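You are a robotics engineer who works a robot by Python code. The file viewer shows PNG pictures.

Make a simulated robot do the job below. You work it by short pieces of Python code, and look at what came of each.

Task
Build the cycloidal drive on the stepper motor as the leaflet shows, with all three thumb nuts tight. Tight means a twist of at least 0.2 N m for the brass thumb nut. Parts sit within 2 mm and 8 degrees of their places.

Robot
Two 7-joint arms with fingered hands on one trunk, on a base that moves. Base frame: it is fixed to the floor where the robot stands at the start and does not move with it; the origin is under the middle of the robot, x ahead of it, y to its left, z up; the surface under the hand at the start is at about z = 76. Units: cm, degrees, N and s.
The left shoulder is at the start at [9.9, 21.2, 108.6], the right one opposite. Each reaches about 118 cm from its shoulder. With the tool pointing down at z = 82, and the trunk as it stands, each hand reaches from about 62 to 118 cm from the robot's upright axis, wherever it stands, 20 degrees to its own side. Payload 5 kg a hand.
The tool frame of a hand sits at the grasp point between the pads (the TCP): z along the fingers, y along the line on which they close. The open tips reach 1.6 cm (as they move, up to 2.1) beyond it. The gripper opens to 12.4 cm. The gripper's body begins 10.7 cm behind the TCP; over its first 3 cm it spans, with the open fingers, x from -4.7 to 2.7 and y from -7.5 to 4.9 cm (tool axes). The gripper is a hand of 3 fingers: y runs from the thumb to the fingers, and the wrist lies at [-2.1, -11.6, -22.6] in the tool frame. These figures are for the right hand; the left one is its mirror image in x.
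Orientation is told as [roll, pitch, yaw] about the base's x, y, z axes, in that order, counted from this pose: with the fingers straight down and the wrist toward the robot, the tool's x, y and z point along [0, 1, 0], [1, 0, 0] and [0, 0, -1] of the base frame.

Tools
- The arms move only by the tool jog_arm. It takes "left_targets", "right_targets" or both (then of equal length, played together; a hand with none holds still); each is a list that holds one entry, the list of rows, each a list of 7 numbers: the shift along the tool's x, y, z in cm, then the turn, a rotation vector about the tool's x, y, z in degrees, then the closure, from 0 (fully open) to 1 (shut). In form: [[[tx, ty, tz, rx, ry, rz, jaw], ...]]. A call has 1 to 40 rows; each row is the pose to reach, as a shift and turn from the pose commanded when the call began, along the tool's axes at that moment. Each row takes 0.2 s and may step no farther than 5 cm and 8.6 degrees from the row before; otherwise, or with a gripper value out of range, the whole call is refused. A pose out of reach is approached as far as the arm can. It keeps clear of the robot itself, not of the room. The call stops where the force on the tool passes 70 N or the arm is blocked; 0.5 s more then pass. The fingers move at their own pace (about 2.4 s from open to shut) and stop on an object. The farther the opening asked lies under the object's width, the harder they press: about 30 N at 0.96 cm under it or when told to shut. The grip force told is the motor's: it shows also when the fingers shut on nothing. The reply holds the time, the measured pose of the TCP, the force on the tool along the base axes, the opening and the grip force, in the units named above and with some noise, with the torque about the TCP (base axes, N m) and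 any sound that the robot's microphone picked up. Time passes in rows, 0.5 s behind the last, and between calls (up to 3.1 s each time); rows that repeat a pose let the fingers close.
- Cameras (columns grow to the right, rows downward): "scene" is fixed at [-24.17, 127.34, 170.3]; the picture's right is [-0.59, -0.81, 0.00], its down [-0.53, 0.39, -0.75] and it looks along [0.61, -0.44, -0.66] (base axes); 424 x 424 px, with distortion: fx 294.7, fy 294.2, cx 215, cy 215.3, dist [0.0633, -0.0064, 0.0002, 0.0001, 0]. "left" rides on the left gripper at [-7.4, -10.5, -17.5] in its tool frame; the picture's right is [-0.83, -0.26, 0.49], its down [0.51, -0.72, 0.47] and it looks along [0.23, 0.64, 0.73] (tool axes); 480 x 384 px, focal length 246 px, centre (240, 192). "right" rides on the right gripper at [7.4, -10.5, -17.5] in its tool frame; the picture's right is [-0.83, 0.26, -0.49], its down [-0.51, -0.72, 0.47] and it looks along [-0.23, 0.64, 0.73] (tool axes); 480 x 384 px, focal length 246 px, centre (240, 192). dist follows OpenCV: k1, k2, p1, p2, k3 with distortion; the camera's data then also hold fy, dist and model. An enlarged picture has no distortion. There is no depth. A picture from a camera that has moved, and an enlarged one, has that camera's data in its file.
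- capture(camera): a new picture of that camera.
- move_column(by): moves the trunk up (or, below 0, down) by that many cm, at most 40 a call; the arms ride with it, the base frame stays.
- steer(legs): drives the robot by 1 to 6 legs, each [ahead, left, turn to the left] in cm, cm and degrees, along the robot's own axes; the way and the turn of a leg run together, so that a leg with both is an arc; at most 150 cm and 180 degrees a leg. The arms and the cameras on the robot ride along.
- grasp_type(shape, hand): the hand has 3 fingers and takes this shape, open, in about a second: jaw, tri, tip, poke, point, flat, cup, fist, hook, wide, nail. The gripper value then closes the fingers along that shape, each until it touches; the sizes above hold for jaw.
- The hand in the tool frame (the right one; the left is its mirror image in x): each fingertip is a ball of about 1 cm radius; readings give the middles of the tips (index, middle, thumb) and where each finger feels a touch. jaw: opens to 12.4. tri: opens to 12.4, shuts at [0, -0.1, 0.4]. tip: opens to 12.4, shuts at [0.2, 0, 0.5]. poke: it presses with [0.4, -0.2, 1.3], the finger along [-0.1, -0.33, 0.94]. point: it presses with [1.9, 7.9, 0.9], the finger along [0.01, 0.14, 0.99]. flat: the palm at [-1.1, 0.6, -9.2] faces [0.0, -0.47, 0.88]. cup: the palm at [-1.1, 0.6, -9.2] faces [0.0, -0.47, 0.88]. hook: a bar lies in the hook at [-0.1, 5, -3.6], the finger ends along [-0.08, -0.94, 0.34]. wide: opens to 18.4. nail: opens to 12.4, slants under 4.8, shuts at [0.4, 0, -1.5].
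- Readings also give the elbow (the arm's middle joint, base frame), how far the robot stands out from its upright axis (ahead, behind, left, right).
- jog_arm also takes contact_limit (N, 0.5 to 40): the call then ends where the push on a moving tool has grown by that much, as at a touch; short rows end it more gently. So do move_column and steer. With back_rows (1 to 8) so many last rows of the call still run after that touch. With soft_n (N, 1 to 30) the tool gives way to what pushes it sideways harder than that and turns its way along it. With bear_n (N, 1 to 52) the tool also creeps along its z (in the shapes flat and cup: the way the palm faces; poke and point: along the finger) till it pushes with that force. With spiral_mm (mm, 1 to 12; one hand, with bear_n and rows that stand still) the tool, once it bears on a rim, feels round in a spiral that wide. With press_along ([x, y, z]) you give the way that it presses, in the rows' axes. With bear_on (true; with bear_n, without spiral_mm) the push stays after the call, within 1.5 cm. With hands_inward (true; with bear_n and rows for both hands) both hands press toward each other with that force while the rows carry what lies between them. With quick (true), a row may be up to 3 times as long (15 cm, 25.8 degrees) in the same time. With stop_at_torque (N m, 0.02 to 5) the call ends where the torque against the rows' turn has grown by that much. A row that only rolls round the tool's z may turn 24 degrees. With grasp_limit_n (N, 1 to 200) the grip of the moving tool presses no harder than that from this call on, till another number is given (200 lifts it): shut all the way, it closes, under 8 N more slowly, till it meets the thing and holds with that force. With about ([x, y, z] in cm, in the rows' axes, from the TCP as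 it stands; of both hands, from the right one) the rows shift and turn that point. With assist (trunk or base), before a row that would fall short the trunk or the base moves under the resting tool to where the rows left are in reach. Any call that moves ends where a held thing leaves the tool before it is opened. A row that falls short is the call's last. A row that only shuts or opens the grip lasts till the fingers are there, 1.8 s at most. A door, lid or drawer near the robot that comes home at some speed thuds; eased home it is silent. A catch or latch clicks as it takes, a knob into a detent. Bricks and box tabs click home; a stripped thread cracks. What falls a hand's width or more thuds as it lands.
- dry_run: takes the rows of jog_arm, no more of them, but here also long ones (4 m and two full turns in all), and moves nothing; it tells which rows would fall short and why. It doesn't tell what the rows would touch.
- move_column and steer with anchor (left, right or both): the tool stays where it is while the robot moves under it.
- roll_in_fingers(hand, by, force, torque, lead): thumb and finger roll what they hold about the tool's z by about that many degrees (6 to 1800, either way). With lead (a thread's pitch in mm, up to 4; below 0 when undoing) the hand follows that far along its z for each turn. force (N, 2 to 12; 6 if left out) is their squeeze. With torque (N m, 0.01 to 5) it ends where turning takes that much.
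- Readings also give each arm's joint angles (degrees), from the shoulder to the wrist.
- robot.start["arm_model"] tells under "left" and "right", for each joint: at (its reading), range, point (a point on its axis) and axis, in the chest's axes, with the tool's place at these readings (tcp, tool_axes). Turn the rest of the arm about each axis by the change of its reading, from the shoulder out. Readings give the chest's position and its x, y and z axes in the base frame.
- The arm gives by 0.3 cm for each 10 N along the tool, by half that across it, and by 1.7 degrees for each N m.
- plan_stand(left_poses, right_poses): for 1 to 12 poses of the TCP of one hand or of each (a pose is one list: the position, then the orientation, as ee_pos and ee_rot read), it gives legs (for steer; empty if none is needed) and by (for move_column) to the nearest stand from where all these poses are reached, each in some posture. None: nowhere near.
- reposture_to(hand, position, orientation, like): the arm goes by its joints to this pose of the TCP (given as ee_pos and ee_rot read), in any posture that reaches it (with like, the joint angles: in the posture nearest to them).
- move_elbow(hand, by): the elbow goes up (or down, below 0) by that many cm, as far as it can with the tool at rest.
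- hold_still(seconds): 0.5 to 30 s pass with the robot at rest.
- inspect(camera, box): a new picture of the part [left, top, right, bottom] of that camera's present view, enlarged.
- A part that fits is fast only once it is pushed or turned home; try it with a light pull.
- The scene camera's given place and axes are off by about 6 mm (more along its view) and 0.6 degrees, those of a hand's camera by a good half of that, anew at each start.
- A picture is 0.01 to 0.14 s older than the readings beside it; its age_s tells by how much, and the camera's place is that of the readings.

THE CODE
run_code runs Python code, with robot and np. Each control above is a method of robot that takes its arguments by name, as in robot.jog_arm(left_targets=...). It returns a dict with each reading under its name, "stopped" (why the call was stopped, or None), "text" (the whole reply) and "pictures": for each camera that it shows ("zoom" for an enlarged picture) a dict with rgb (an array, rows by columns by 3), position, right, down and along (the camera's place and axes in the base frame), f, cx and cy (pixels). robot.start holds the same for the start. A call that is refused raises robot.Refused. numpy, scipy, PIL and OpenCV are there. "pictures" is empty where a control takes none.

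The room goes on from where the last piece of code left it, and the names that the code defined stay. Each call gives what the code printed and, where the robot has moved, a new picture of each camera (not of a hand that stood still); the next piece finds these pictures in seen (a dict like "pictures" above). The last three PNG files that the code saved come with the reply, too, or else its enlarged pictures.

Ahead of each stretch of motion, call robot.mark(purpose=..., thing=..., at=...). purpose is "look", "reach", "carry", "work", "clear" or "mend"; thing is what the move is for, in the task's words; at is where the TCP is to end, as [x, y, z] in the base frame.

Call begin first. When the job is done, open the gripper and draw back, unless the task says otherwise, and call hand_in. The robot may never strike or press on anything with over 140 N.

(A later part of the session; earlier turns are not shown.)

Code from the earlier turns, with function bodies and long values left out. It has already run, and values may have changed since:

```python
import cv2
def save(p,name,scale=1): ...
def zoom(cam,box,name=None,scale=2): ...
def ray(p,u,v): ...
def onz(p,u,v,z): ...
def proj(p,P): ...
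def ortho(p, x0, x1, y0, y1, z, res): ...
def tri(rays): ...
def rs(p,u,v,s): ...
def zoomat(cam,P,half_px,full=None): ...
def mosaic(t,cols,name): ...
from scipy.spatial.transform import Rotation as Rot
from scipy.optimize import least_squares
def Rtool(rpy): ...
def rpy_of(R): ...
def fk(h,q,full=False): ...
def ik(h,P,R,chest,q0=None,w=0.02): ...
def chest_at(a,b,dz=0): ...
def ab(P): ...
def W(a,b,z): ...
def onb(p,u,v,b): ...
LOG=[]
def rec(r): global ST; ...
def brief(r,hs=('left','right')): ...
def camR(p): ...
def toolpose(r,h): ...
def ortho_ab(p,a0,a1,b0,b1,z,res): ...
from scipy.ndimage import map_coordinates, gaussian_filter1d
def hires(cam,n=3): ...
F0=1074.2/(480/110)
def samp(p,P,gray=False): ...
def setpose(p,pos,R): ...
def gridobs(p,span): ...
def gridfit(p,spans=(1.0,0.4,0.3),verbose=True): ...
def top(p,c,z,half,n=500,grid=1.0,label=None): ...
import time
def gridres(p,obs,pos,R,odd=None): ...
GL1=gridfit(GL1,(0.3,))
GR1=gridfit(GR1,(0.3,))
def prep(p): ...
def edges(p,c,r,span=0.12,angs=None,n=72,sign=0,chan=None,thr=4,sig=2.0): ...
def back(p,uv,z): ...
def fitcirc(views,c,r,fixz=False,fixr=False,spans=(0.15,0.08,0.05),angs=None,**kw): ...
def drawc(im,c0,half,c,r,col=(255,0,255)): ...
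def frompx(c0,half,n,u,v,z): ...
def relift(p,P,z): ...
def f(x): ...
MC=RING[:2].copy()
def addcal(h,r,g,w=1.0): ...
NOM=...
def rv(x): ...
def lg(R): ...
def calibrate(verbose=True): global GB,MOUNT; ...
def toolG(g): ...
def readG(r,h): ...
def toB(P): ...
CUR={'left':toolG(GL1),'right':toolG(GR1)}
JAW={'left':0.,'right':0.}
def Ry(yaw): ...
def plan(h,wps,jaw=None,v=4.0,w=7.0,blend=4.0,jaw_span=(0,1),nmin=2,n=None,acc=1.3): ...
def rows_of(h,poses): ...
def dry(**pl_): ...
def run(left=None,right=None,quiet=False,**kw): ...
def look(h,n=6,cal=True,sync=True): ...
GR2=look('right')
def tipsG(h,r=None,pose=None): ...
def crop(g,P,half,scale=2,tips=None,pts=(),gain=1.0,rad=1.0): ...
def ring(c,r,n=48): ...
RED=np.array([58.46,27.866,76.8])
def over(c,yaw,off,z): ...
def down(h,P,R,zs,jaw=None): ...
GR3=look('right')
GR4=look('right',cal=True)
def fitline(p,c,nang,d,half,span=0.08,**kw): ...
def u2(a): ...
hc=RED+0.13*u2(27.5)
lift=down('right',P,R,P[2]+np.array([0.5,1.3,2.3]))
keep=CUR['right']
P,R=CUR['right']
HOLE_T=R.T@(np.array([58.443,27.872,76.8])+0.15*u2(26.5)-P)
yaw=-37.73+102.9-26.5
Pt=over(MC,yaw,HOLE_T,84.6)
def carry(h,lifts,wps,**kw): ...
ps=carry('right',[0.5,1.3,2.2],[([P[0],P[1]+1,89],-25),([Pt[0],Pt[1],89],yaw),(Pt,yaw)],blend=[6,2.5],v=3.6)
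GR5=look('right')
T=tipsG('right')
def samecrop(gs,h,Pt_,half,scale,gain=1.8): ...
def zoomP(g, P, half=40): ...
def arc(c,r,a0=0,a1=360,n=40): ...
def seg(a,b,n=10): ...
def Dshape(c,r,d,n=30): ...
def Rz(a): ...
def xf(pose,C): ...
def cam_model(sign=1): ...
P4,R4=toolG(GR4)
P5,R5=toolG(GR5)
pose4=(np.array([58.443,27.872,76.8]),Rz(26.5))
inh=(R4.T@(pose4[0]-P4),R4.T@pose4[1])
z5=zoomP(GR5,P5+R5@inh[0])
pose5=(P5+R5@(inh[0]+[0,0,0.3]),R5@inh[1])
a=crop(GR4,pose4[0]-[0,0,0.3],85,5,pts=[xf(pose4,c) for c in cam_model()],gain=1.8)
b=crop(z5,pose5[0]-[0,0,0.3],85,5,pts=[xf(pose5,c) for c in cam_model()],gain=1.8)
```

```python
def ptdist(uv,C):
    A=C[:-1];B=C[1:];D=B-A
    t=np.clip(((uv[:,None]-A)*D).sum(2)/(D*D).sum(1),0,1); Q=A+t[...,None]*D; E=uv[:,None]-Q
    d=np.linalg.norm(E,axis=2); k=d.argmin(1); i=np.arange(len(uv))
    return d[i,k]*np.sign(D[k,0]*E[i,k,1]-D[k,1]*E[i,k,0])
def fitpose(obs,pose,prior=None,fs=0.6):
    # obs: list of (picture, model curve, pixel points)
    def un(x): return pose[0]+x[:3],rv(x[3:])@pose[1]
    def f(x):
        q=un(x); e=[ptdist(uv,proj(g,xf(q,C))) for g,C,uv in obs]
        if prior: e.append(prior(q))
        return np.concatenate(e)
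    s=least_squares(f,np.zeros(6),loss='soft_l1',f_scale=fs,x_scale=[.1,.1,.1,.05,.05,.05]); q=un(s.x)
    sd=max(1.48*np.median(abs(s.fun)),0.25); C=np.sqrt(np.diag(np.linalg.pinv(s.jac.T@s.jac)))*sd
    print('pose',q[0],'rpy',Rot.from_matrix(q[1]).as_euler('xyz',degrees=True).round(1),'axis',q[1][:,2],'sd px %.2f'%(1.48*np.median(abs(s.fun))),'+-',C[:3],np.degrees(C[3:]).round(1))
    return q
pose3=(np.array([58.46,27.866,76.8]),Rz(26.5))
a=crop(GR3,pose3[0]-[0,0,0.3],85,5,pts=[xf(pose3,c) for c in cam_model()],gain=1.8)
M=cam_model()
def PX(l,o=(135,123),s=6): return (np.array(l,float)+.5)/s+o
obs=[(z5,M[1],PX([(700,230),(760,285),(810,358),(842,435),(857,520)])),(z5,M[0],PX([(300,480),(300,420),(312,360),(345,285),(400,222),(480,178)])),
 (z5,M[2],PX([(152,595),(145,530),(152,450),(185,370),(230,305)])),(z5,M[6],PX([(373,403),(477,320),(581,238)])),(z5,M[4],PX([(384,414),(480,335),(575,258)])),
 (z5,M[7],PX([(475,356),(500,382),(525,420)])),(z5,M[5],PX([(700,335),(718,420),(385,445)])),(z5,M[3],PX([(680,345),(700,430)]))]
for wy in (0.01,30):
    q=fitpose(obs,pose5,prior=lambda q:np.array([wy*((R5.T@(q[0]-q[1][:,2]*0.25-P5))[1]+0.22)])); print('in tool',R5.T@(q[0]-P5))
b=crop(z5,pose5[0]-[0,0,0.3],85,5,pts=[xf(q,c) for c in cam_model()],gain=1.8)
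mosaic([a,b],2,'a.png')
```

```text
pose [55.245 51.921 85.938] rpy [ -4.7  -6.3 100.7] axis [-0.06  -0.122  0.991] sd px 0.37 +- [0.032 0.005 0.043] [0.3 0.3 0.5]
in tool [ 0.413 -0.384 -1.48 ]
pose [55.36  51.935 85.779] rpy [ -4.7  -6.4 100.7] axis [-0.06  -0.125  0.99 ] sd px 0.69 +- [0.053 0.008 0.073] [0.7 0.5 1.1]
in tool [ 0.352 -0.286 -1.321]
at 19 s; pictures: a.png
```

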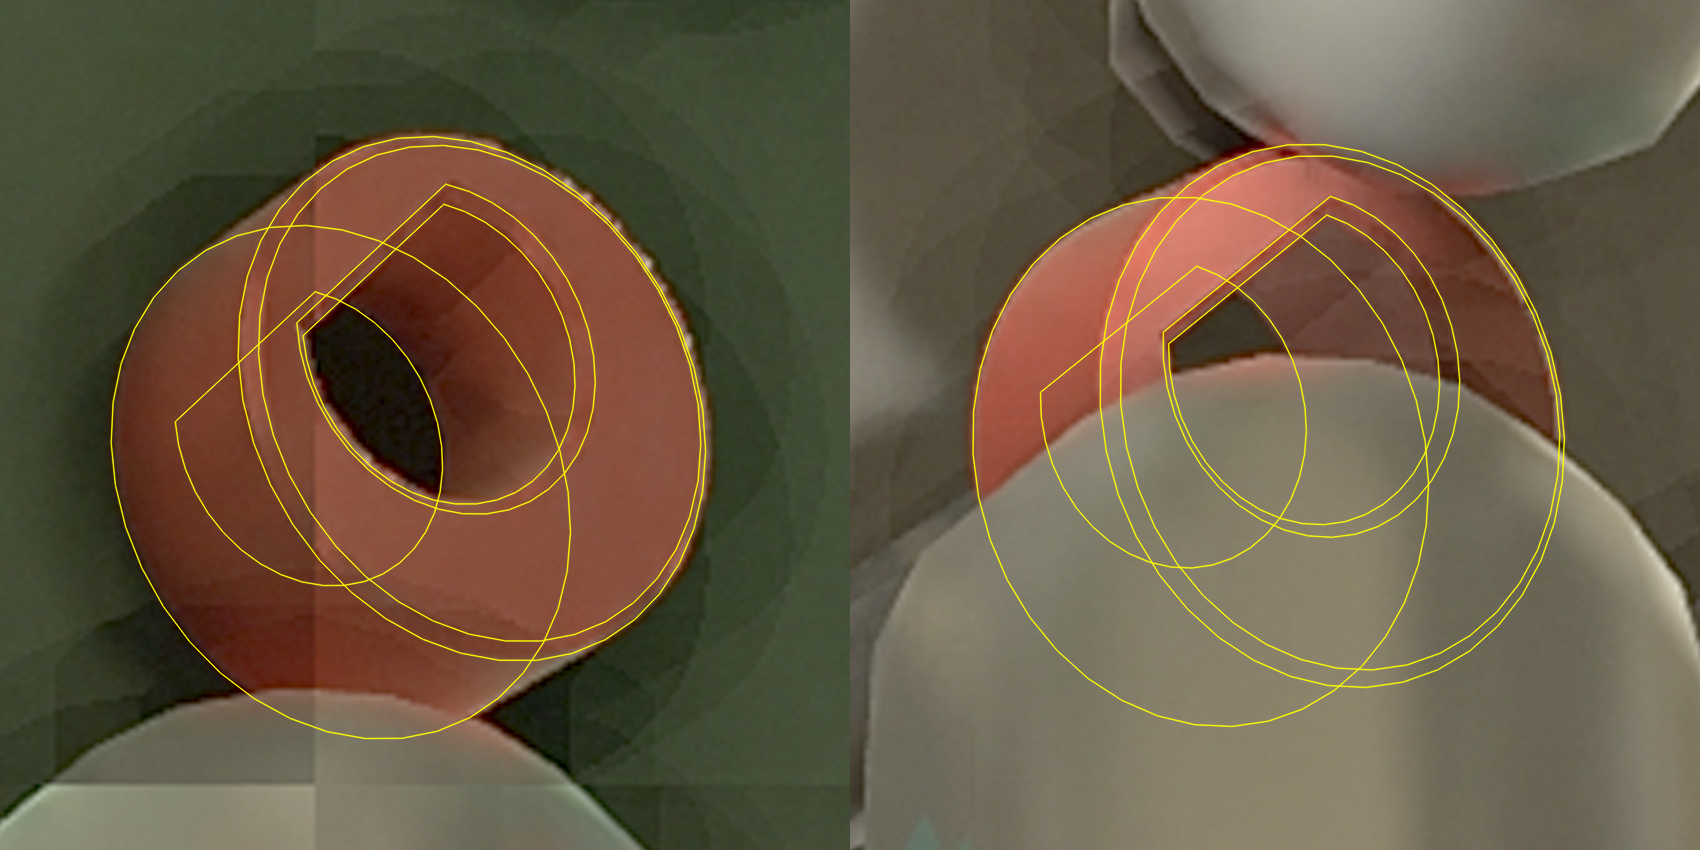

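```python
def snap(g,C3,rng=3.0,sig=0.9,thr=1.5,test=None):
    uv=proj(g,C3); T=np.gradient(uv,axis=0); T/=np.linalg.norm(T,axis=1)[:,None]+1e-9; N=np.c_[-T[:,1],T[:,0]]
    o=np.arange(-rng-2,rng+2.01,0.25); al=np.array([-1.5,-0.75,0,0.75,1.5])
    Q=uv[:,None,None,:]+o[None,:,None,None]*N[:,None,None,:]+al[None,None,:,None]*T[:,None,None,:]-0.5
    I=cv2.remap(g['rgb'],Q[...,0].reshape(len(uv),-1).astype(np.float32),Q[...,1].reshape(len(uv),-1).astype(np.float32),cv2.INTER_CUBIC).reshape(len(uv),len(o),len(al),3).astype(float).mean(2)
    G=np.linalg.norm(gaussian_filter1d(I,sig*4*0.6,axis=1,order=1,mode='nearest'),axis=2)*4
    out=[]
    for i in range(len(uv)):
        w=G[i]*np.exp(-0.5*(o/rng)**2); k=np.argmax(w[8:-8])+8
        while 1<k<len(o)-2 and max(G[i,k-1],G[i,k+1])>G[i,k]: k+=1 if G[i,k+1]>G[i,k-1] else -1
        if abs(o[k])>rng or G[i,k]<thr: continue
        if test is not None and not (test(I[i,max(k-8,0)]) or test(I[i,min(k+8,len(o)-1)])): continue
        y0,y1,y2=G[i,k-1:k+2]; out.append(uv[i]+N[i]*(o[k]+0.125*(y0-y2)/(y0-2*y1+y2-1e-9)))
    return np.array(out).reshape(-1,2)
def cam_model2(x,sign=1):
    R,c,r,d,e,hb,hb2,c2=x
    return [arc([0,0,-c],R,n=90),arc([0,0,0],R-c,n=90),arc([0,0,-hb],R,n=90)]+Dshape([e*sign,0,-c2],r,d,60)+Dshape([e*sign,0,0],r+c2,d+c2,60)+Dshape([e*sign,0,-hb2],r,d,60)
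XM=np.array([0.735,0.04,0.425,0.28,0.15,0.76,0.78,0.035])
def camang(g,pose): d=pose[1].T@(g['position']-pose[0]); return np.degrees(np.arctan2(d[1],d[0]))
def cam_edges(g,pose,x,sign=1,rng=2.0,test=None):
    R,c,r,d,e,hb,hb2,c2=x; a=camang(g,pose); L=[]
    L.append((0,arc([0,0,-c],R,a+100,a+260,40))); L.append((0,arc([0,0,-c],R,a-60,a+60,25))); L.append((2,arc([0,0,-hb],R,a-85,a+85,40)))
    D=Dshape([e*sign,0,-c2],r,d,50); L+= [(3,D[0]),(4,D[1][1:-1])]
    B=Dshape([e*sign,0,-hb2],r,d,60)[0]; th=np.degrees(np.arctan2(B[:,1],B[:,0]-e*sign)); m=abs((th-a)%360-180)<42
    if m.sum()>2: L.append((7,B[m]))
    return [(k,snap(g,xf(pose,C),rng,test=test)) for k,C in L]
isred=lambda c:c[0]>1.7*c[1]
ps3=pose3
for it in range(3):
    E=[(g,k,uv) for g in (GR2,GR3) for k,uv in cam_edges(g,ps3,XM,test=isred) if len(uv)]
    def f(y):
        q=(pose3[0]+[y[8],y[9],0],Rz(y[10])); M=cam_model2(y[:8])
        return np.concatenate([ptdist(uv,proj(g,xf(q,M[k]))) for g,k,uv in E]+[(y[:8]-XM)*5])
    s=least_squares(f,np.r_[XM,0,0,26.5],loss='cauchy',f_scale=0.5); XM=s.x[:8]; ps3=(pose3[0]+[s.x[8],s.x[9],0],Rz(s.x[10])); print(s.x,np.median(abs(s.fun)))
M=cam_model2(XM); q0=q
def vis(g,uv,poly): return np.array([cv2.pointPolygonTest(poly.astype(np.float32),(float(u),float(v)),False)>0 for u,v in uv],bool)
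poly=PX([(100,600),(140,580),(290,470),(380,435),(520,410),(650,420),(740,450),(880,530),(900,300),(720,240),(600,215),(470,170),(380,190),(100,300)])
for wy in (0.01,60):
  q=q0
  for it in range(3):
    obs=[(z5,M[k],uv[vis(z5,uv,poly)]) for k,uv in cam_edges(z5,q,XM,test=isred) if len(uv)]; obs=[o for o in obs if len(o[2])]
    q=fitpose(obs,q,prior=lambda q:np.array([wy*((R5.T@(q[0]-q[1][:,2]*0.5-P5))[1]+0.23)]))
  print('in tool',R5.T@(q[0]-P5))
b=crop(z5,pose5[0]-[0,0,0.3],85,5,pts=[xf(q,c) for c in M],gain=1.8)
a=crop(GR3,pose3[0]-[0,0,0.3],85,5,pts=[xf(ps3,c) for c in M],gain=1.8)
mosaic([a,b],2,'a.png')
```

```text
[ 0.731  0.038  0.42   0.277  0.152  0.759  0.758  0.038  0.005 -0.012 26.533] 0.09511155007473297
code27:13: RuntimeWarning: invalid value encountered in arccos
  a=np.degrees(np.arccos(d/r)); A=arc(c,r,a,360-a,n); return [A,seg(A[-1],A[0])]
[ 0.731  0.038  0.42   0.276  0.153  0.759  0.758  0.039  0.005 -0.012 26.487] 0.09536949905364768
[ 0.731  0.038  0.42   0.276  0.153  0.759  0.758  0.039  0.005 -0.012 26.453] 0.09709059624757951
pose [55.377 51.939 85.748] rpy [ -4.7  -5.8 100.4] axis [-0.062 -0.114  0.992] sd px 0.09 +- [0.014 0.002 0.018] [0.1 0.1 0.3]
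pose [55.375 51.938 85.751] rpy [ -4.7  -5.8 100.3] axis [-0.062 -0.114  0.992] sd px 0.08 +- [0.014 0.002 0.018] [0.1 0.1 0.3]
pose [55.374 51.938 85.751] rpy [ -4.7  -5.8 100.3] axis [-0.062 -0.114  0.992] sd px 0.09 +- [0.014 0.002 0.018] [0.1 0.1 0.3]
in tool [ 0.345 -0.273 -1.294]
pose [55.357 51.936 85.775] rpy [ -4.7  -5.8 100.3] axis [-0.062 -0.114  0.992] sd px 0.10 +- [0.005 0.001 0.007] [0.1 0.1 0.3]
pose [55.357 51.936 85.775] rpy [ -4.6  -5.8 100.3] axis [-0.062 -0.114  0.992] sd px 0.10 +- [0.005 0.001 0.006] [0.1 0.1 0.3]
pose [55.357 51.936 85.775] rpy [ -4.6  -5.8 100.3] axis [-0.062 -0.114  0.992] sd px 0.09 +- [0.005 0.001 0.006] [0.1 0.1 0.3]
in tool [ 0.354 -0.288 -1.317]
at 19 s; pictures: a.png
```

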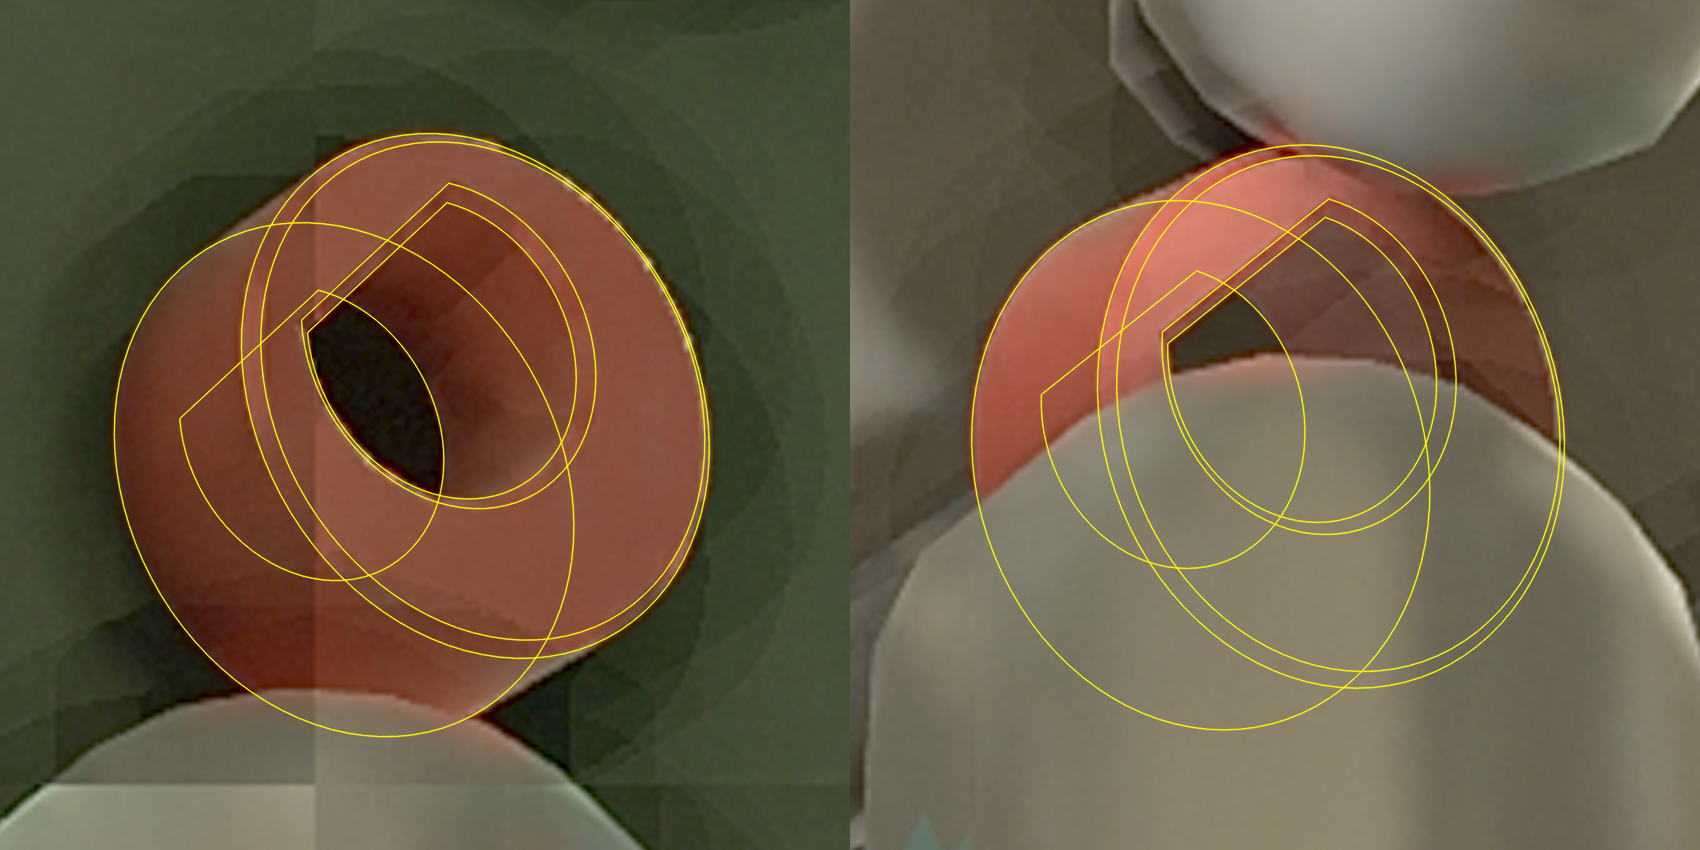

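```python
def inhand(g,pose): P,R=toolG(g); return R.T@(pose[0]-P),R.T@pose[1]
def tool_for(ih,pose): R=pose[1]@ih[1].T; return pose[0]-R@ih[0],R
IH=inhand(GR5,(np.array([55.365,51.937,85.763]),q[1]))
FLAT=102.9
def redpose(zb): return (np.r_[MC,zb+0.8]-0.152*u2(FLAT),Rz(FLAT))
Pt,Rt=tool_for(IH,redpose(84.42)); print(Pt,rpy_of(Rt))
ps=plan('right',[(Pt,Rt)],v=1.0,w=4.0); print(len(ps))
r=run(right=ps)
GR6=look('right')
P6,R6=toolG(GR6); q=(P6+R6@IH[0],R6@IH[1]); z6=zoomP(GR6,q[0]); print(z6['cx'],z5['cx'],z6['cy'],z5['cy'])
def refit_cam(z,q,poly,sign=1,test=isred,prior=None,its=3):
    for it in range(its):
        obs=[(z,M[k],uv[vis(z,uv,poly)]) for k,uv in cam_edges(z,q,XM,sign,test=test) if len(uv)]; obs=[o for o in obs if len(o[2])]
        q=fitpose(obs,q,prior)
    return q
q=refit_cam(z6,q,poly+[z6['cx']-z5['cx'],z6['cy']-z5['cy']]); print(inhand(GR6,q)[0],'hole bottom',xf(q,np.array([0.152,0,-0.8])),MC)
save(crop(z6,q[0]-[0,0,0.3],130,4,pts=[xf(q,c) for c in M]+[arc([*MC,84.14],0.4),arc([*MC,82.5],0.4)],gain=1.8),'a.png')
```

```text
[55.741 51.639 83.908] [-2.719  6.842 41.727]
4
t 20.0 stopped: None
right [55.4, 51.85, 84.19] [-2.9, 7.0, 41.7] F [0.1, -0.6, 0.1] T [0.02, 0.04, 0.0] w 0.67 g 2.6 [[0.63, 1.26, -1.4], [-1.14, -0.46, -6.63], [0.29, -1.64, -1.64]]
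{'right_touch': [[0.32, 0.55, -0.66], None, [0.23, -0.97, -0.66]], "right joints allow a turn about the tool's z of": [150.0, -140.0]}
grid n 560 sd 0.0015 inl 1.00 pos [ 44.154  52.339 102.547] +- [0. 0. 0.] dpos [ 0.554 -0.171 -0.083] drot [ 0.218  0.235 -0.063]
G-base [ 0.021 -0.365 -0.29 ] -0.145 | L [0.452 0.143 0.37 ] +- [0.061 0.076 0.215] [ 0.44  -0.201  0.253] | R [-0.136  0.413 -0.324] +- [0.038 0.036 0.213] [ 0.076  0.396 -0.121] rms 0.9
right tool in G [55.467 51.451 84.015] [-2.884  6.979 41.428] | expected [55.741 51.639 83.908] [-2.719  6.842 41.727]
216.0 210.0 -126.0 -114.0
pose [55.201 51.663 85.181] rpy [  1.3   1.8 102.4] axis [0.015 0.036 0.999] sd px 0.50 +- [0.029 0.003 0.045] [0.4 0.4 0.8]
pose [55.162 51.637 85.231] rpy [  0.5   0.4 103.4] axis [0.007 0.009 1.   ] sd px 0.33 +- [0.02  0.003 0.03 ] [0.3 0.2 0.7]
pose [55.126 51.632 85.284] rpy [  0.4   0.2 102.9] axis [0.005 0.005 1.   ] sd px 0.19 +- [0.013 0.001 0.02 ] [0.1 0.1 0.3]
[ 0.298 -0.289 -1.261] hole bottom [55.088 51.776 84.484] [55.34  52.011]
at 20 s; pictures: scene, right, a.png
```

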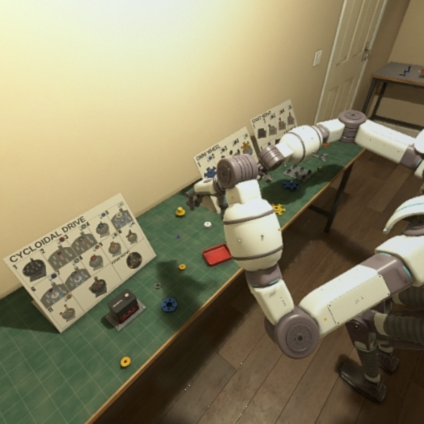

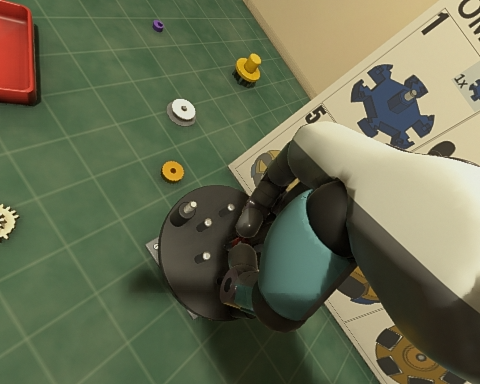

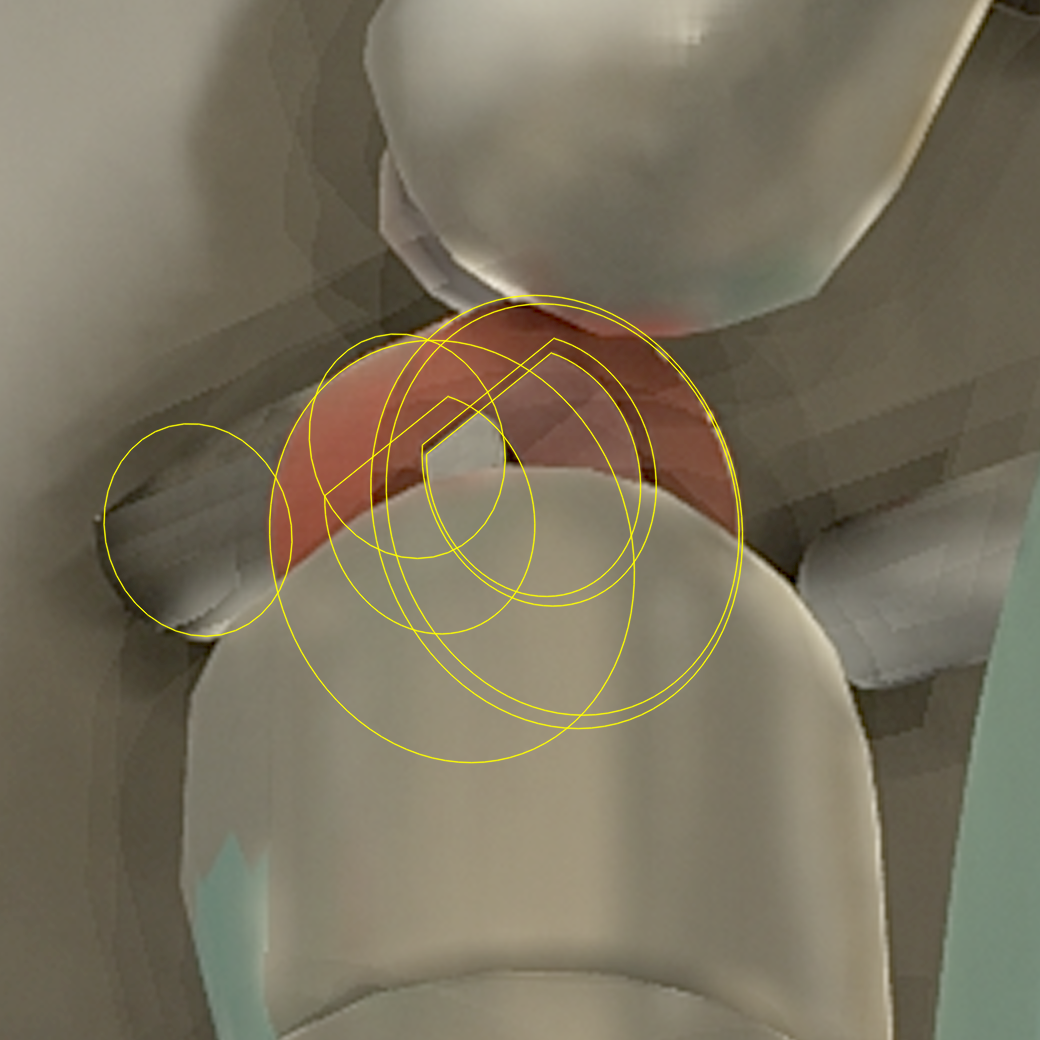

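```python
def incam(g,pose): return camR(g).T@(pose[0]-g['position']),camR(g).T@pose[1]
def fromcam(g,ic): return g['position']+camR(g)@ic[0],camR(g)@ic[1]
def cam2tool(h,ic): return MOUNT[h][0]+MOUNT[h][1]@ic[0],MOUNT[h][1]@ic[1]
print(seen['right']['position'],ST['pictures']['right']['position'],GR6['nom'][0],seen['right']['age_s'])
ic5=incam(GR5,(np.array([55.365,51.937,85.763]),Rot.from_euler('xyz',[-4.7,-5.8,100.3],degrees=True).as_matrix())); ic6=incam(GR6,q); print(ic5[0],ic6[0])
GR7=look('right',cal=False)
print(robot.dry_run(right_targets=[[[0,0,0,0,0,0,1]]])['text'])
for r_ in LOG[-2:]: print(r_['right_joint angles'],r_['chest position'],r_['trunk travel left (down, up)'])
```

```text
Traceback (most recent call last):
  File "code31", line 5, in <module>
    print(seen['right']['position'],ST['pictures']['right']['position'],GR6['nom'][0],seen['right']['age_s'])
                                    ~~~~~~~~~~~~~~^^^^^^^^^
KeyError: 'right'
at 20 s; pictures: none, as the robot has not moved
```

```python
print(seen['right']['position'],GR6['nom'][0],seen['right']['age_s'],GR6.get('age_s'))
ic5=incam(GR5,(np.array([55.365,51.937,85.763]),Rot.from_euler('xyz',[-4.7,-5.8,100.3],degrees=True).as_matrix())); ic6=incam(GR6,q); print(ic5[0],ic6[0])
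GR7=look('right',cal=False)
print(robot.dry_run(right_targets=[[[0,0,0,0,0,0,1]]])['text'])
for r_ in LOG[-2:]: print(r_['right_joint angles'],r_['chest position'],r_['trunk travel left (down, up)'])
```

```text
[ 43.6   52.51 102.63] [ 43.6   52.51 102.63] 0.045 0.045
[ 0.315  4.313 19.966] [ 0.316  4.317 20.004]
grid n 560 sd 0.0014 inl 1.00 pos [ 44.154  52.339 102.547] +- [0. 0. 0.] dpos [ 0.554 -0.171 -0.083] drot [ 0.218  0.235 -0.064]
right tool in G [55.467 51.45  84.014] [-2.884  6.978 41.427] | expected [55.467 51.451 84.015] [-2.884  6.979 41.428]
every row is in reach
right fingertips at the last pose, as now bent (base frame): [[56.0, 53.3, 85.3], [56.4, 51.5, 90.8], [54.1, 51.2, 85.9]]
[129.2, 18.3, -95.1, 97.2, 60.7, -64.2, 60.4] [-8.61, 21.0, 109.62] [-27.5, 28.9]
[130.1, 15.7, -95.3, 92.8, 68.3, -67.9, 52.3] [-8.62, 21.0, 109.62] [-27.5, 28.9]
at 20 s; pictures: scene, 375_zoom.png, 376_zoom.png, 377_zoom.png
```

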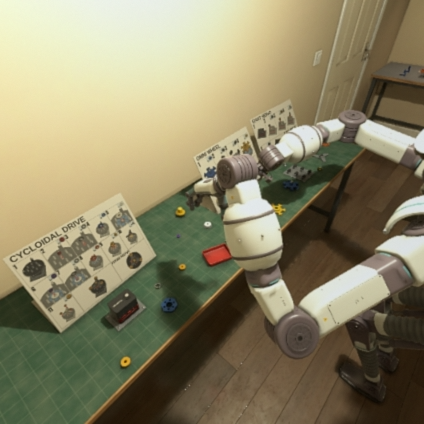

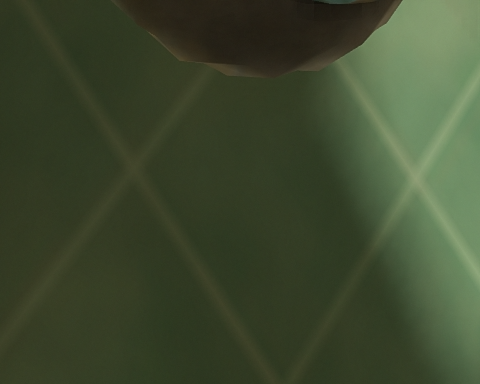

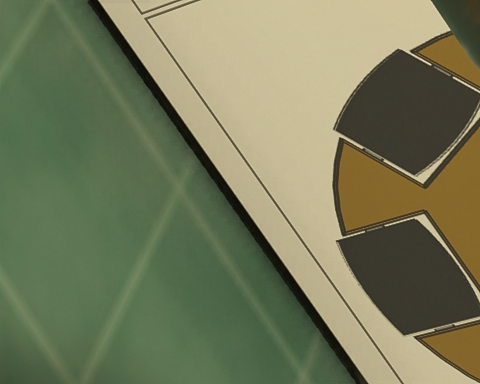

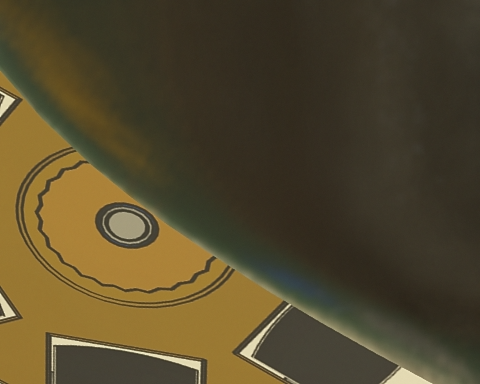

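```python
rng=np.random.default_rng(0)
def cmdpose(h,n=24):
    P,R=toolpose(ST,h); tips=np.array(ST[h+'_fingertips']); A=[];B=[]
    for i in range(n):
        d=rng.uniform(-25,25,3)*[1,1,0.3]
        r=robot.dry_run(**{h+'_targets':[[[*d,0,0,0,JAW[h]]]]})
        k=[v for k,v in r.items() if 'fingertips' in k]
        if not k or 'every row is in reach' not in r['text']: continue
        A+=list(tips+d); B+=k[0]
    A=np.array(A);B=np.array(B)
    s=least_squares(lambda x:(P+x[:3]+A@(rv(x[3:])@R).T-B).ravel(),np.zeros(6))
    Pc,Rc=P+s.x[:3],rv(s.x[3:])@R
    return GB[0]@Pc+GB[1],GB[0]@Rc,np.std(s.fun),len(A)
t0=time.time(); Pc,Rc,sd,n=cmdpose('right'); print(time.time()-t0,Pc,rpy_of(Rc),sd,n); print(CUR['right'][0],rpy_of(CUR['right'][1]))
Pc,Rc,sd,n=cmdpose('left'); print(Pc,rpy_of(Rc),sd,n, toolG(GL1)[0],rpy_of(toolG(GL1)[1]))
save(z6,'a.png')
```

```text
3.925912857055664 [55.501 51.458 83.829] [-2.935  6.989 41.601] 0.04648594834597254 72
[55.467 51.45  84.014] [-2.884  6.978 41.427]
[ 36.758  84.845 106.451] [ 0.033 -0.066 12.037] 0.039805038535501755 72 [ 36.741  84.86  106.456] [ 0.008 -0.023 12.132]
at 20 s; pictures: scene, a.png
```

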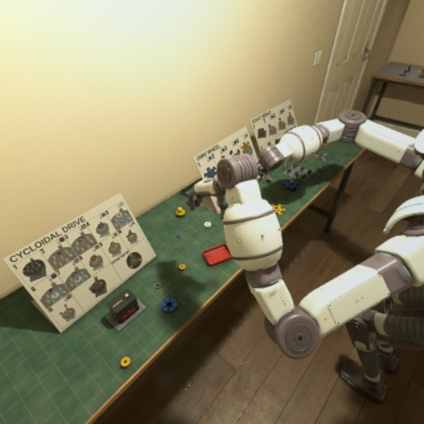

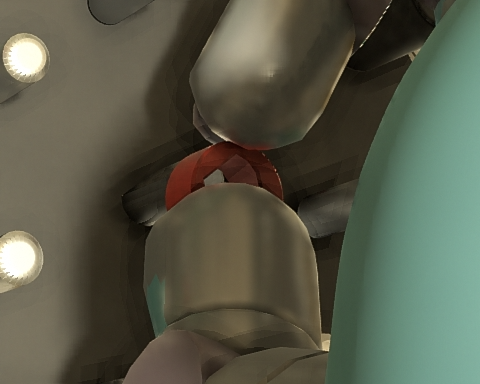

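```python
def sync(h):
    Pc,Rc,sd,n=cmdpose(h); CUR[h]=(Pc,Rc); return Pc,Rc
def look(h,n=6,cal=True):
    p=hires(h,n); pn,Rn=p['nom']
    Rt=GB[0]@Rn@NOM[h][1].T; Pt=GB[0]@(pn-Rn@NOM[h][1].T@NOM[h][0])+GB[1]
    g=gridfit(setpose(p,Pt+Rt@MOUNT[h][0],Rt@MOUNT[h][1]),(0.6,0.3,0.3),verbose=False)
    print('grid n',len(g['obs']),'sd',g['sd'][:3].round(4))
    if cal: addcal(h,ST,g); calibrate(False)
    sync(h); P,R=toolG(g); print(h,'tool in G',P,rpy_of(R),'| real-commanded',P-CUR[h][0],np.degrees(lg(R@CUR[h][1].T)))
    return g
sync('right');sync('left')
IC=((ic5[0]+ic6[0])/2,ic5[1])
Pt,Rt=tool_for(cam2tool('right',IC),redpose(84.42)); print(Pt,rpy_of(Rt))
ps=plan('right',[(Pt,Rt)],v=1.0,w=4.0); ps+=[ps[-1]]*2
r=run(right=ps)
GR7=look('right')
q=fromcam(GR7,IC); print('hole bottom',xf(q,np.array([0.152,0,-0.8])),MC,Rot.from_matrix(q[1]).as_euler('xyz',degrees=True))
z7=zoomP(GR7,q[0])
save(crop(z7,q[0]-[0,0,0.3],130,4,pts=[xf(q,c) for c in M]+[arc([*MC,84.14],0.4),arc([*MC,82.45],0.4)],gain=1.8),'a.png')
```

```text
[55.725 51.688 83.934] [-2.69   6.889 41.711]
t 20.8 stopped: None
right [55.67, 52.2, 84.41] [-2.9, 7.0, 41.7] F [-0.8, 0.7, -0.5] T [0.03, -0.01, -0.02] w 0.67 g 3.0 [[0.63, 1.26, -1.4], [-1.14, -0.46, -6.63], [0.29, -1.64, -1.64]]
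{'left_mean force': [0.1, -0.25, 0.17], 'right_mean force': [0.42, 0.09, 0.32], 'right_touch': [[0.29, 0.48, -0.69], None, [0.13, -1.02, -0.69]], "right joints allow a turn about the tool's z of": [140.0, -140.0]}
grid n 557 sd [0. 0. 0.]
right tool in G [55.706 51.768 84.162] [-2.897  6.986 41.418] | real-commanded [-0.028  0.083  0.172] [-0.218 -0.063 -0.272]
hole bottom [55.311 52.077 84.595] [55.34  52.011] [ -0.015   0.227 102.61 ]
at 21 s; pictures: scene, right, a.png
```

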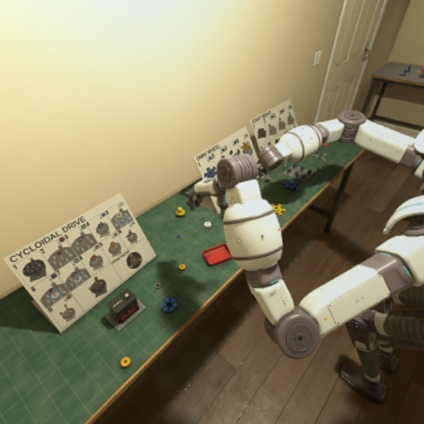

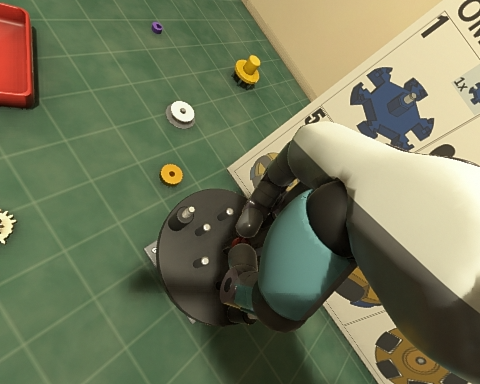

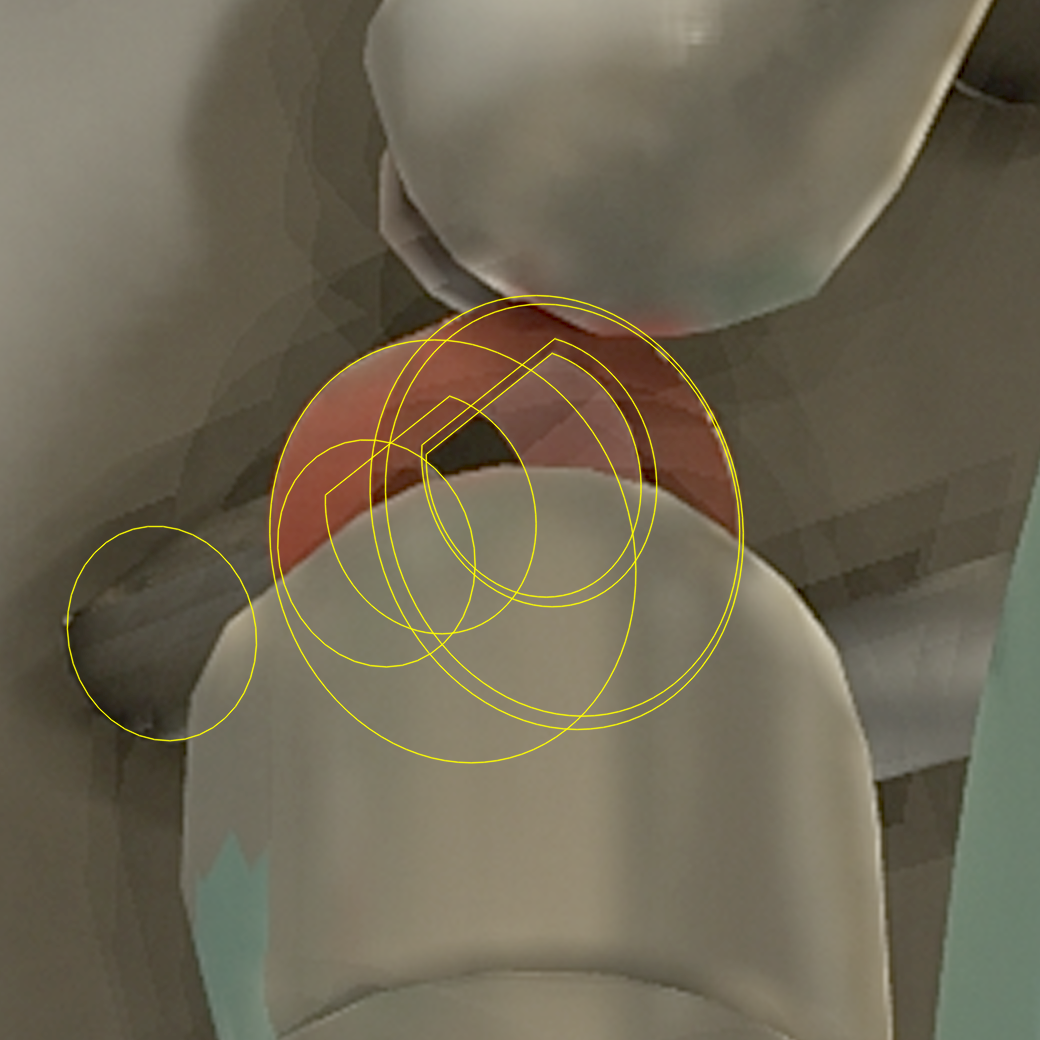

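```python
def step(h,d,n=3,rot=None,jaw=None,rest=0):
    P,R=CUR[h]; j=JAW[h] if jaw is None else jaw
    ps=[(P+np.array(d)*(k+1)/n,(R if rot is None else rv(np.radians(rot)*(k+1)/n)@R),JAW[h]+(j-JAW[h])*(k+1)/n) for k in range(n)]
    return ps+[ps[-1]]*rest
r=run(right=step('right',[0.03,-0.06,-0.33],3),contact_limit=2)
GR8=look('right')
q=fromcam(GR8,IC); print('hole bottom',xf(q,np.array([0.152,0,-0.8])),MC,Rot.from_matrix(q[1]).as_euler('xyz',degrees=True))
z8=zoomP(GR8,q[0])
save(crop(z8,q[0]-[0,0,0.3],130,4,pts=[xf(q,c) for c in M]+[arc([*MC,84.14],0.4),arc([*MC,82.45],0.4)],gain=1.8),'a.png')
```

```text
t 22.3 stopped: stopped in row 3 (right hand): the force on the tool changed by as much as was asked; the commanded pose now lies on the row's line, as far along as the tool got
right [55.61, 52.04, 83.92] [-2.9, 6.9, 41.7] F [-0.1, 1.0, 0.2] T [0.0, -0.03, -0.01] w 0.67 g 4.3 [[0.63, 1.26, -1.4], [-1.14, -0.46, -6.63], [0.29, -1.64, -1.64]]
{'right_touch': [[0.28, 0.59, -0.64], None, [0.27, -1.03, -0.67]], "right joints allow a turn about the tool's z of": [140.0, -140.0], 'stopped in row 3 (right hand)': "the force on the tool changed by as much as was asked; the commanded pose now lies on the row's line, as far along as the tool got"}
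grid n 550 sd [0. 0. 0.]
right tool in G [55.673 51.668 83.723] [-2.908  6.937 41.417] | real-commanded [-0.079  0.047  0.076] [-0.201 -0.109 -0.254]
hole bottom [55.285 51.982 84.184] [55.34  52.011] [ -0.062   0.217 102.593]
at 22 s; pictures: scene, right, a.png
```

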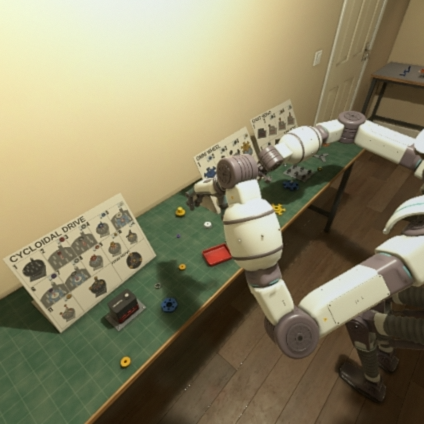

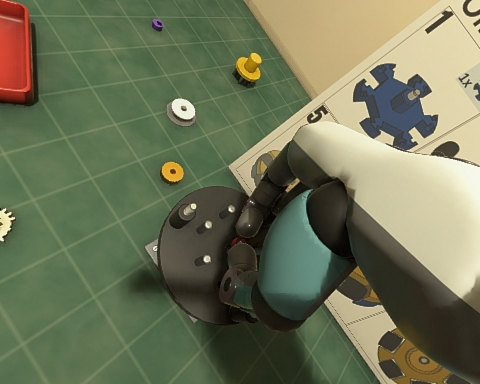

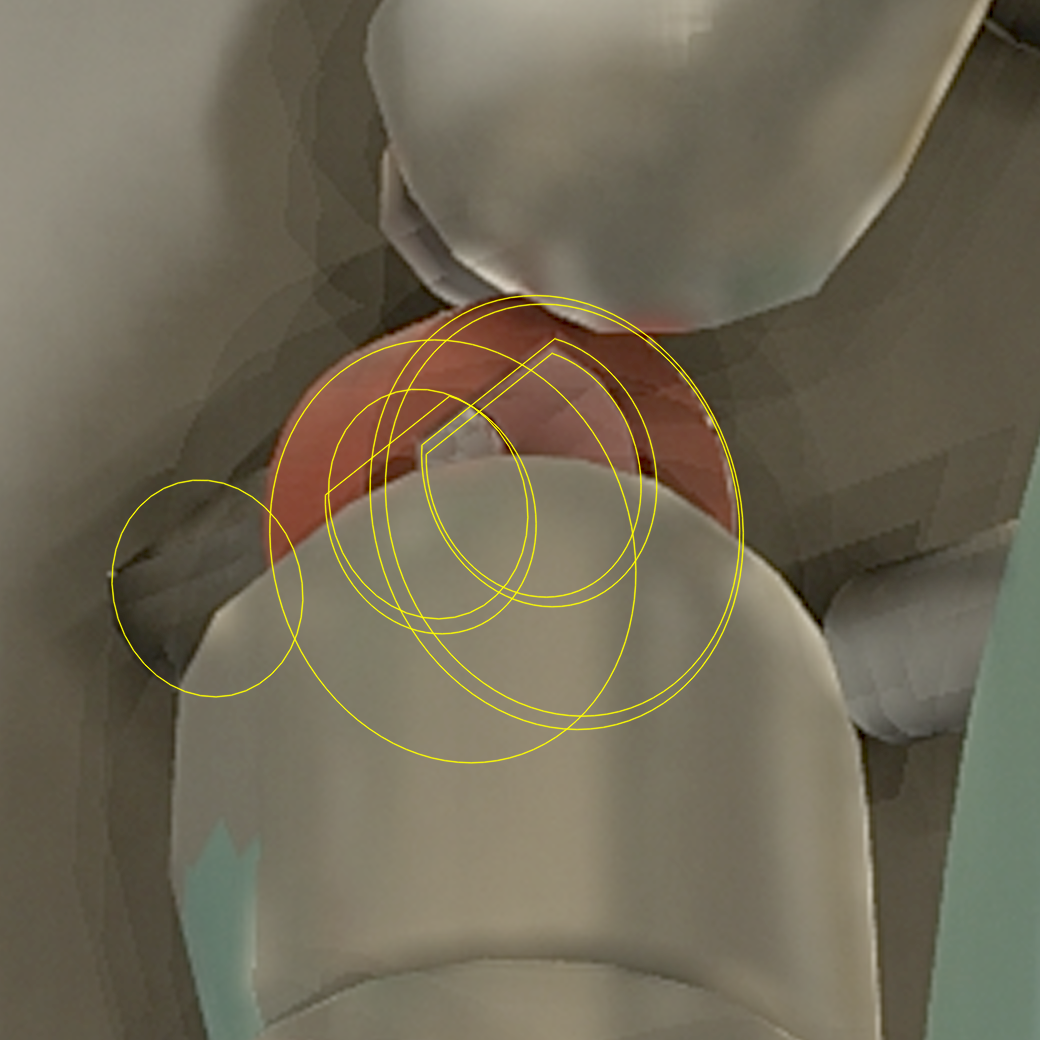

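```python
P,R=CUR['right']
ps=[(P+np.array([0.05,0.025,-d]),R,1.0) for d in (0.03,0.12,0.25,0.4,0.55,0.7,0.85,1.0)]
r=run(right=ps,contact_limit=4)
GR9=look('right')
q=fromcam(GR9,IC); print('hole bottom',xf(q,np.array([0.152,0,-0.8])),MC,Rot.from_matrix(q[1]).as_euler('xyz',degrees=True))
z9=zoomP(GR9,q[0])
save(crop(z9,q[0]-[0,0,0.3],130,4,pts=[xf(q,c) for c in M[:3]]+[arc([*MC,84.14],0.4),arc([*MC,82.45],0.4)],gain=1.8),'a.png')
```

```text
t 23.7 stopped: stopped in row 4 (right hand): the force on the tool changed by as much as was asked; the commanded pose now lies on the row's line, as far along as the tool got
right [55.6, 52.06, 84.02] [-2.9, 6.9, 41.7] F [0.2, -0.3, 0.7] T [0.03, -0.01, 0.02] w 0.68 g 5.7 [[0.63, 1.26, -1.4], [-1.32, -0.23, -6.96], [0.4, -1.68, -1.6]]
{'right_touch': [[0.41, 0.48, -0.61], None, [0.34, -1.0, -0.75]], "right joints allow a turn about the tool's z of": [140.0, -140.0], 'stopped in row 4 (right hand)': "the force on the tool changed by as much as was asked; the commanded pose now lies on the row's line, as far along as the tool got"}
grid n 545 sd [0. 0. 0.]
right tool in G [55.751 51.681 83.64 ] [-2.913  6.933 41.433] | real-commanded [-0.021  0.012  0.04 ] [-0.179 -0.058 -0.242]
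hole bottom [55.373 51.986 84.124] [55.34  52.011] [ -0.065   0.222 102.601]
at 24 s; pictures: scene, a.png
```

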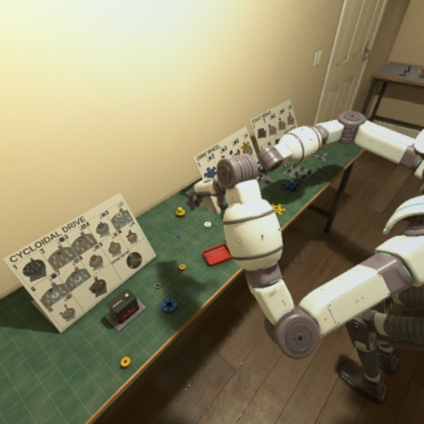

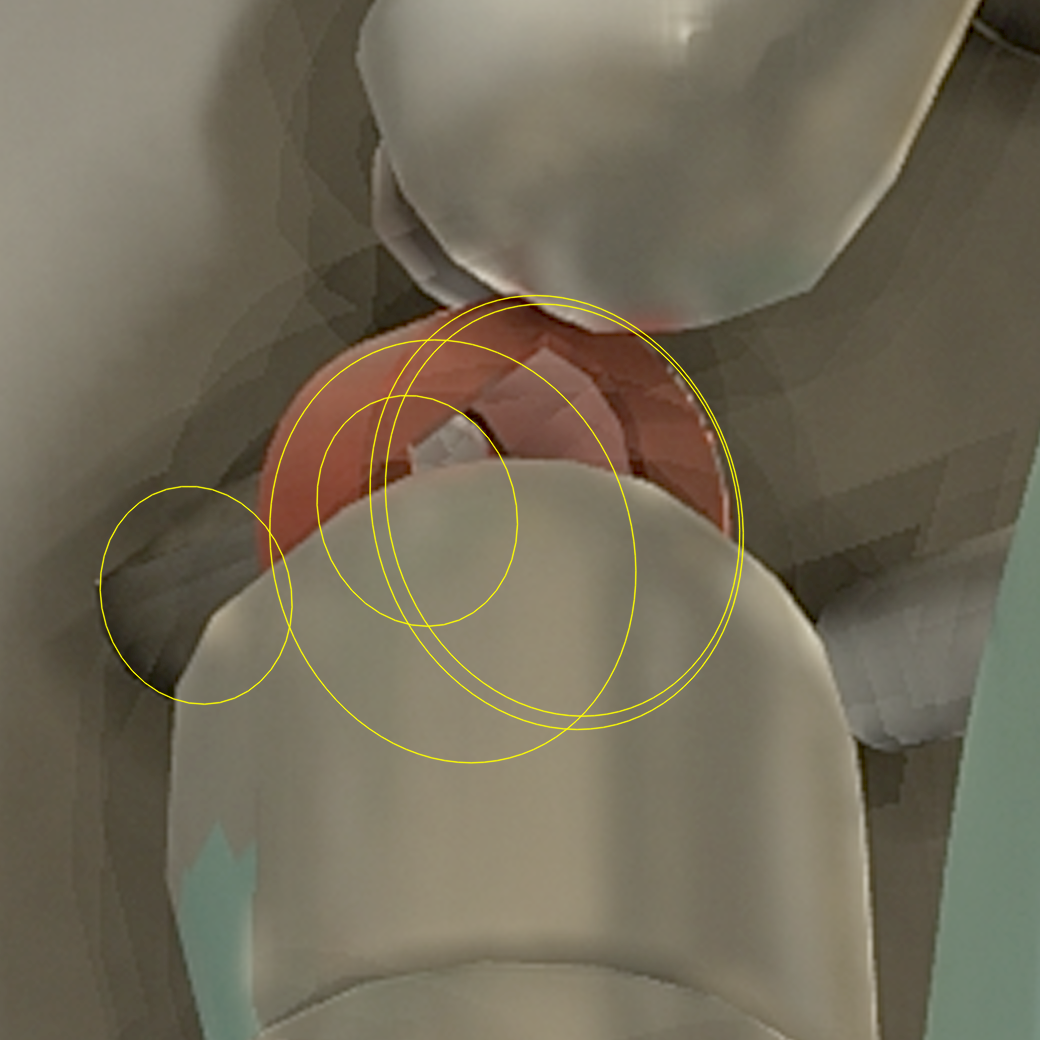

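```python
def quiet(fn,*a,**k):
    import io,contextlib
    with contextlib.redirect_stdout(io.StringIO()) as b: out=fn(*a,**k)
    print(b.getvalue().strip().split('\n')[-1]); return out
for z,g in ((z7,GR7),(z8,GR8),(z9,GR9)):
    q=fromcam(g,IC); pp=poly+[z['cx']-z5['cx'],z['cy']-z5['cy']-(0 if z is z7 else 2)]
    if z is not z7: q=(q[0]-camR(g)[:,0]*0.03,q[1])
    q=quiet(refit_cam,z,q,pp,its=5); print('  hole bottom',xf(q,np.array([0.152,0,-0.8])),incam(g,q)[0])
shaft=[c@Rz(FLAT).T+[*MC,0] for c in Dshape([0,0,84.15],0.4,0.25)+Dshape([0,0,84.2],0.35,0.2)]
mosaic([crop(z9,q[0]-[0,0,0.3],70,6,pts=[xf(q,c) for c in M[7:]]+shaft,gain=1.8),crop(z9,q[0]-[0,0,0.3],70,6,gain=1.8)],2,'a.png')
POSTS=[np.r_[MC,0]+5.25*u2(12.9+120*k) for k in range(3)]
save(crop(GR9,np.r_[MC,84.]+u2(230)*3,330,1.5,pts=[arc(p+[0,0,z],rr) for p in POSTS for z,rr in ((82.5,0.7),(85.4,0.7),(86.6,0.3))],gain=2),'b.png')
```

```text
pose [55.35  51.931 85.388] rpy [  0.4   0.1 102.8] axis [0.006 0.003 1.   ] sd px 0.15 +- [0.013 0.001 0.02 ] [0.1 0.1 0.3]
  hole bottom [55.312 52.077 84.587] [ 0.317  4.317 19.995]
pose [55.27  51.867 85.053] rpy [  1.5   0.7 100.7] axis [0.024 0.017 1.   ] sd px 0.19 +- [0.013 0.001 0.021] [0.1 0.1 0.3]
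  hole bottom [55.222 52.003 84.251] [ 0.301  4.273 19.908]
pose [55.369 51.869 84.925] rpy [  0.2  -0.9 102. ] axis [ 0.007 -0.014  1.   ] sd px 0.15 +- [0.013 0.001 0.02 ] [0.1 0.1 0.3]
  hole bottom [55.332 52.029 84.127] [ 0.277  4.297 19.969]
at 24 s; pictures: a.png, b.png
```

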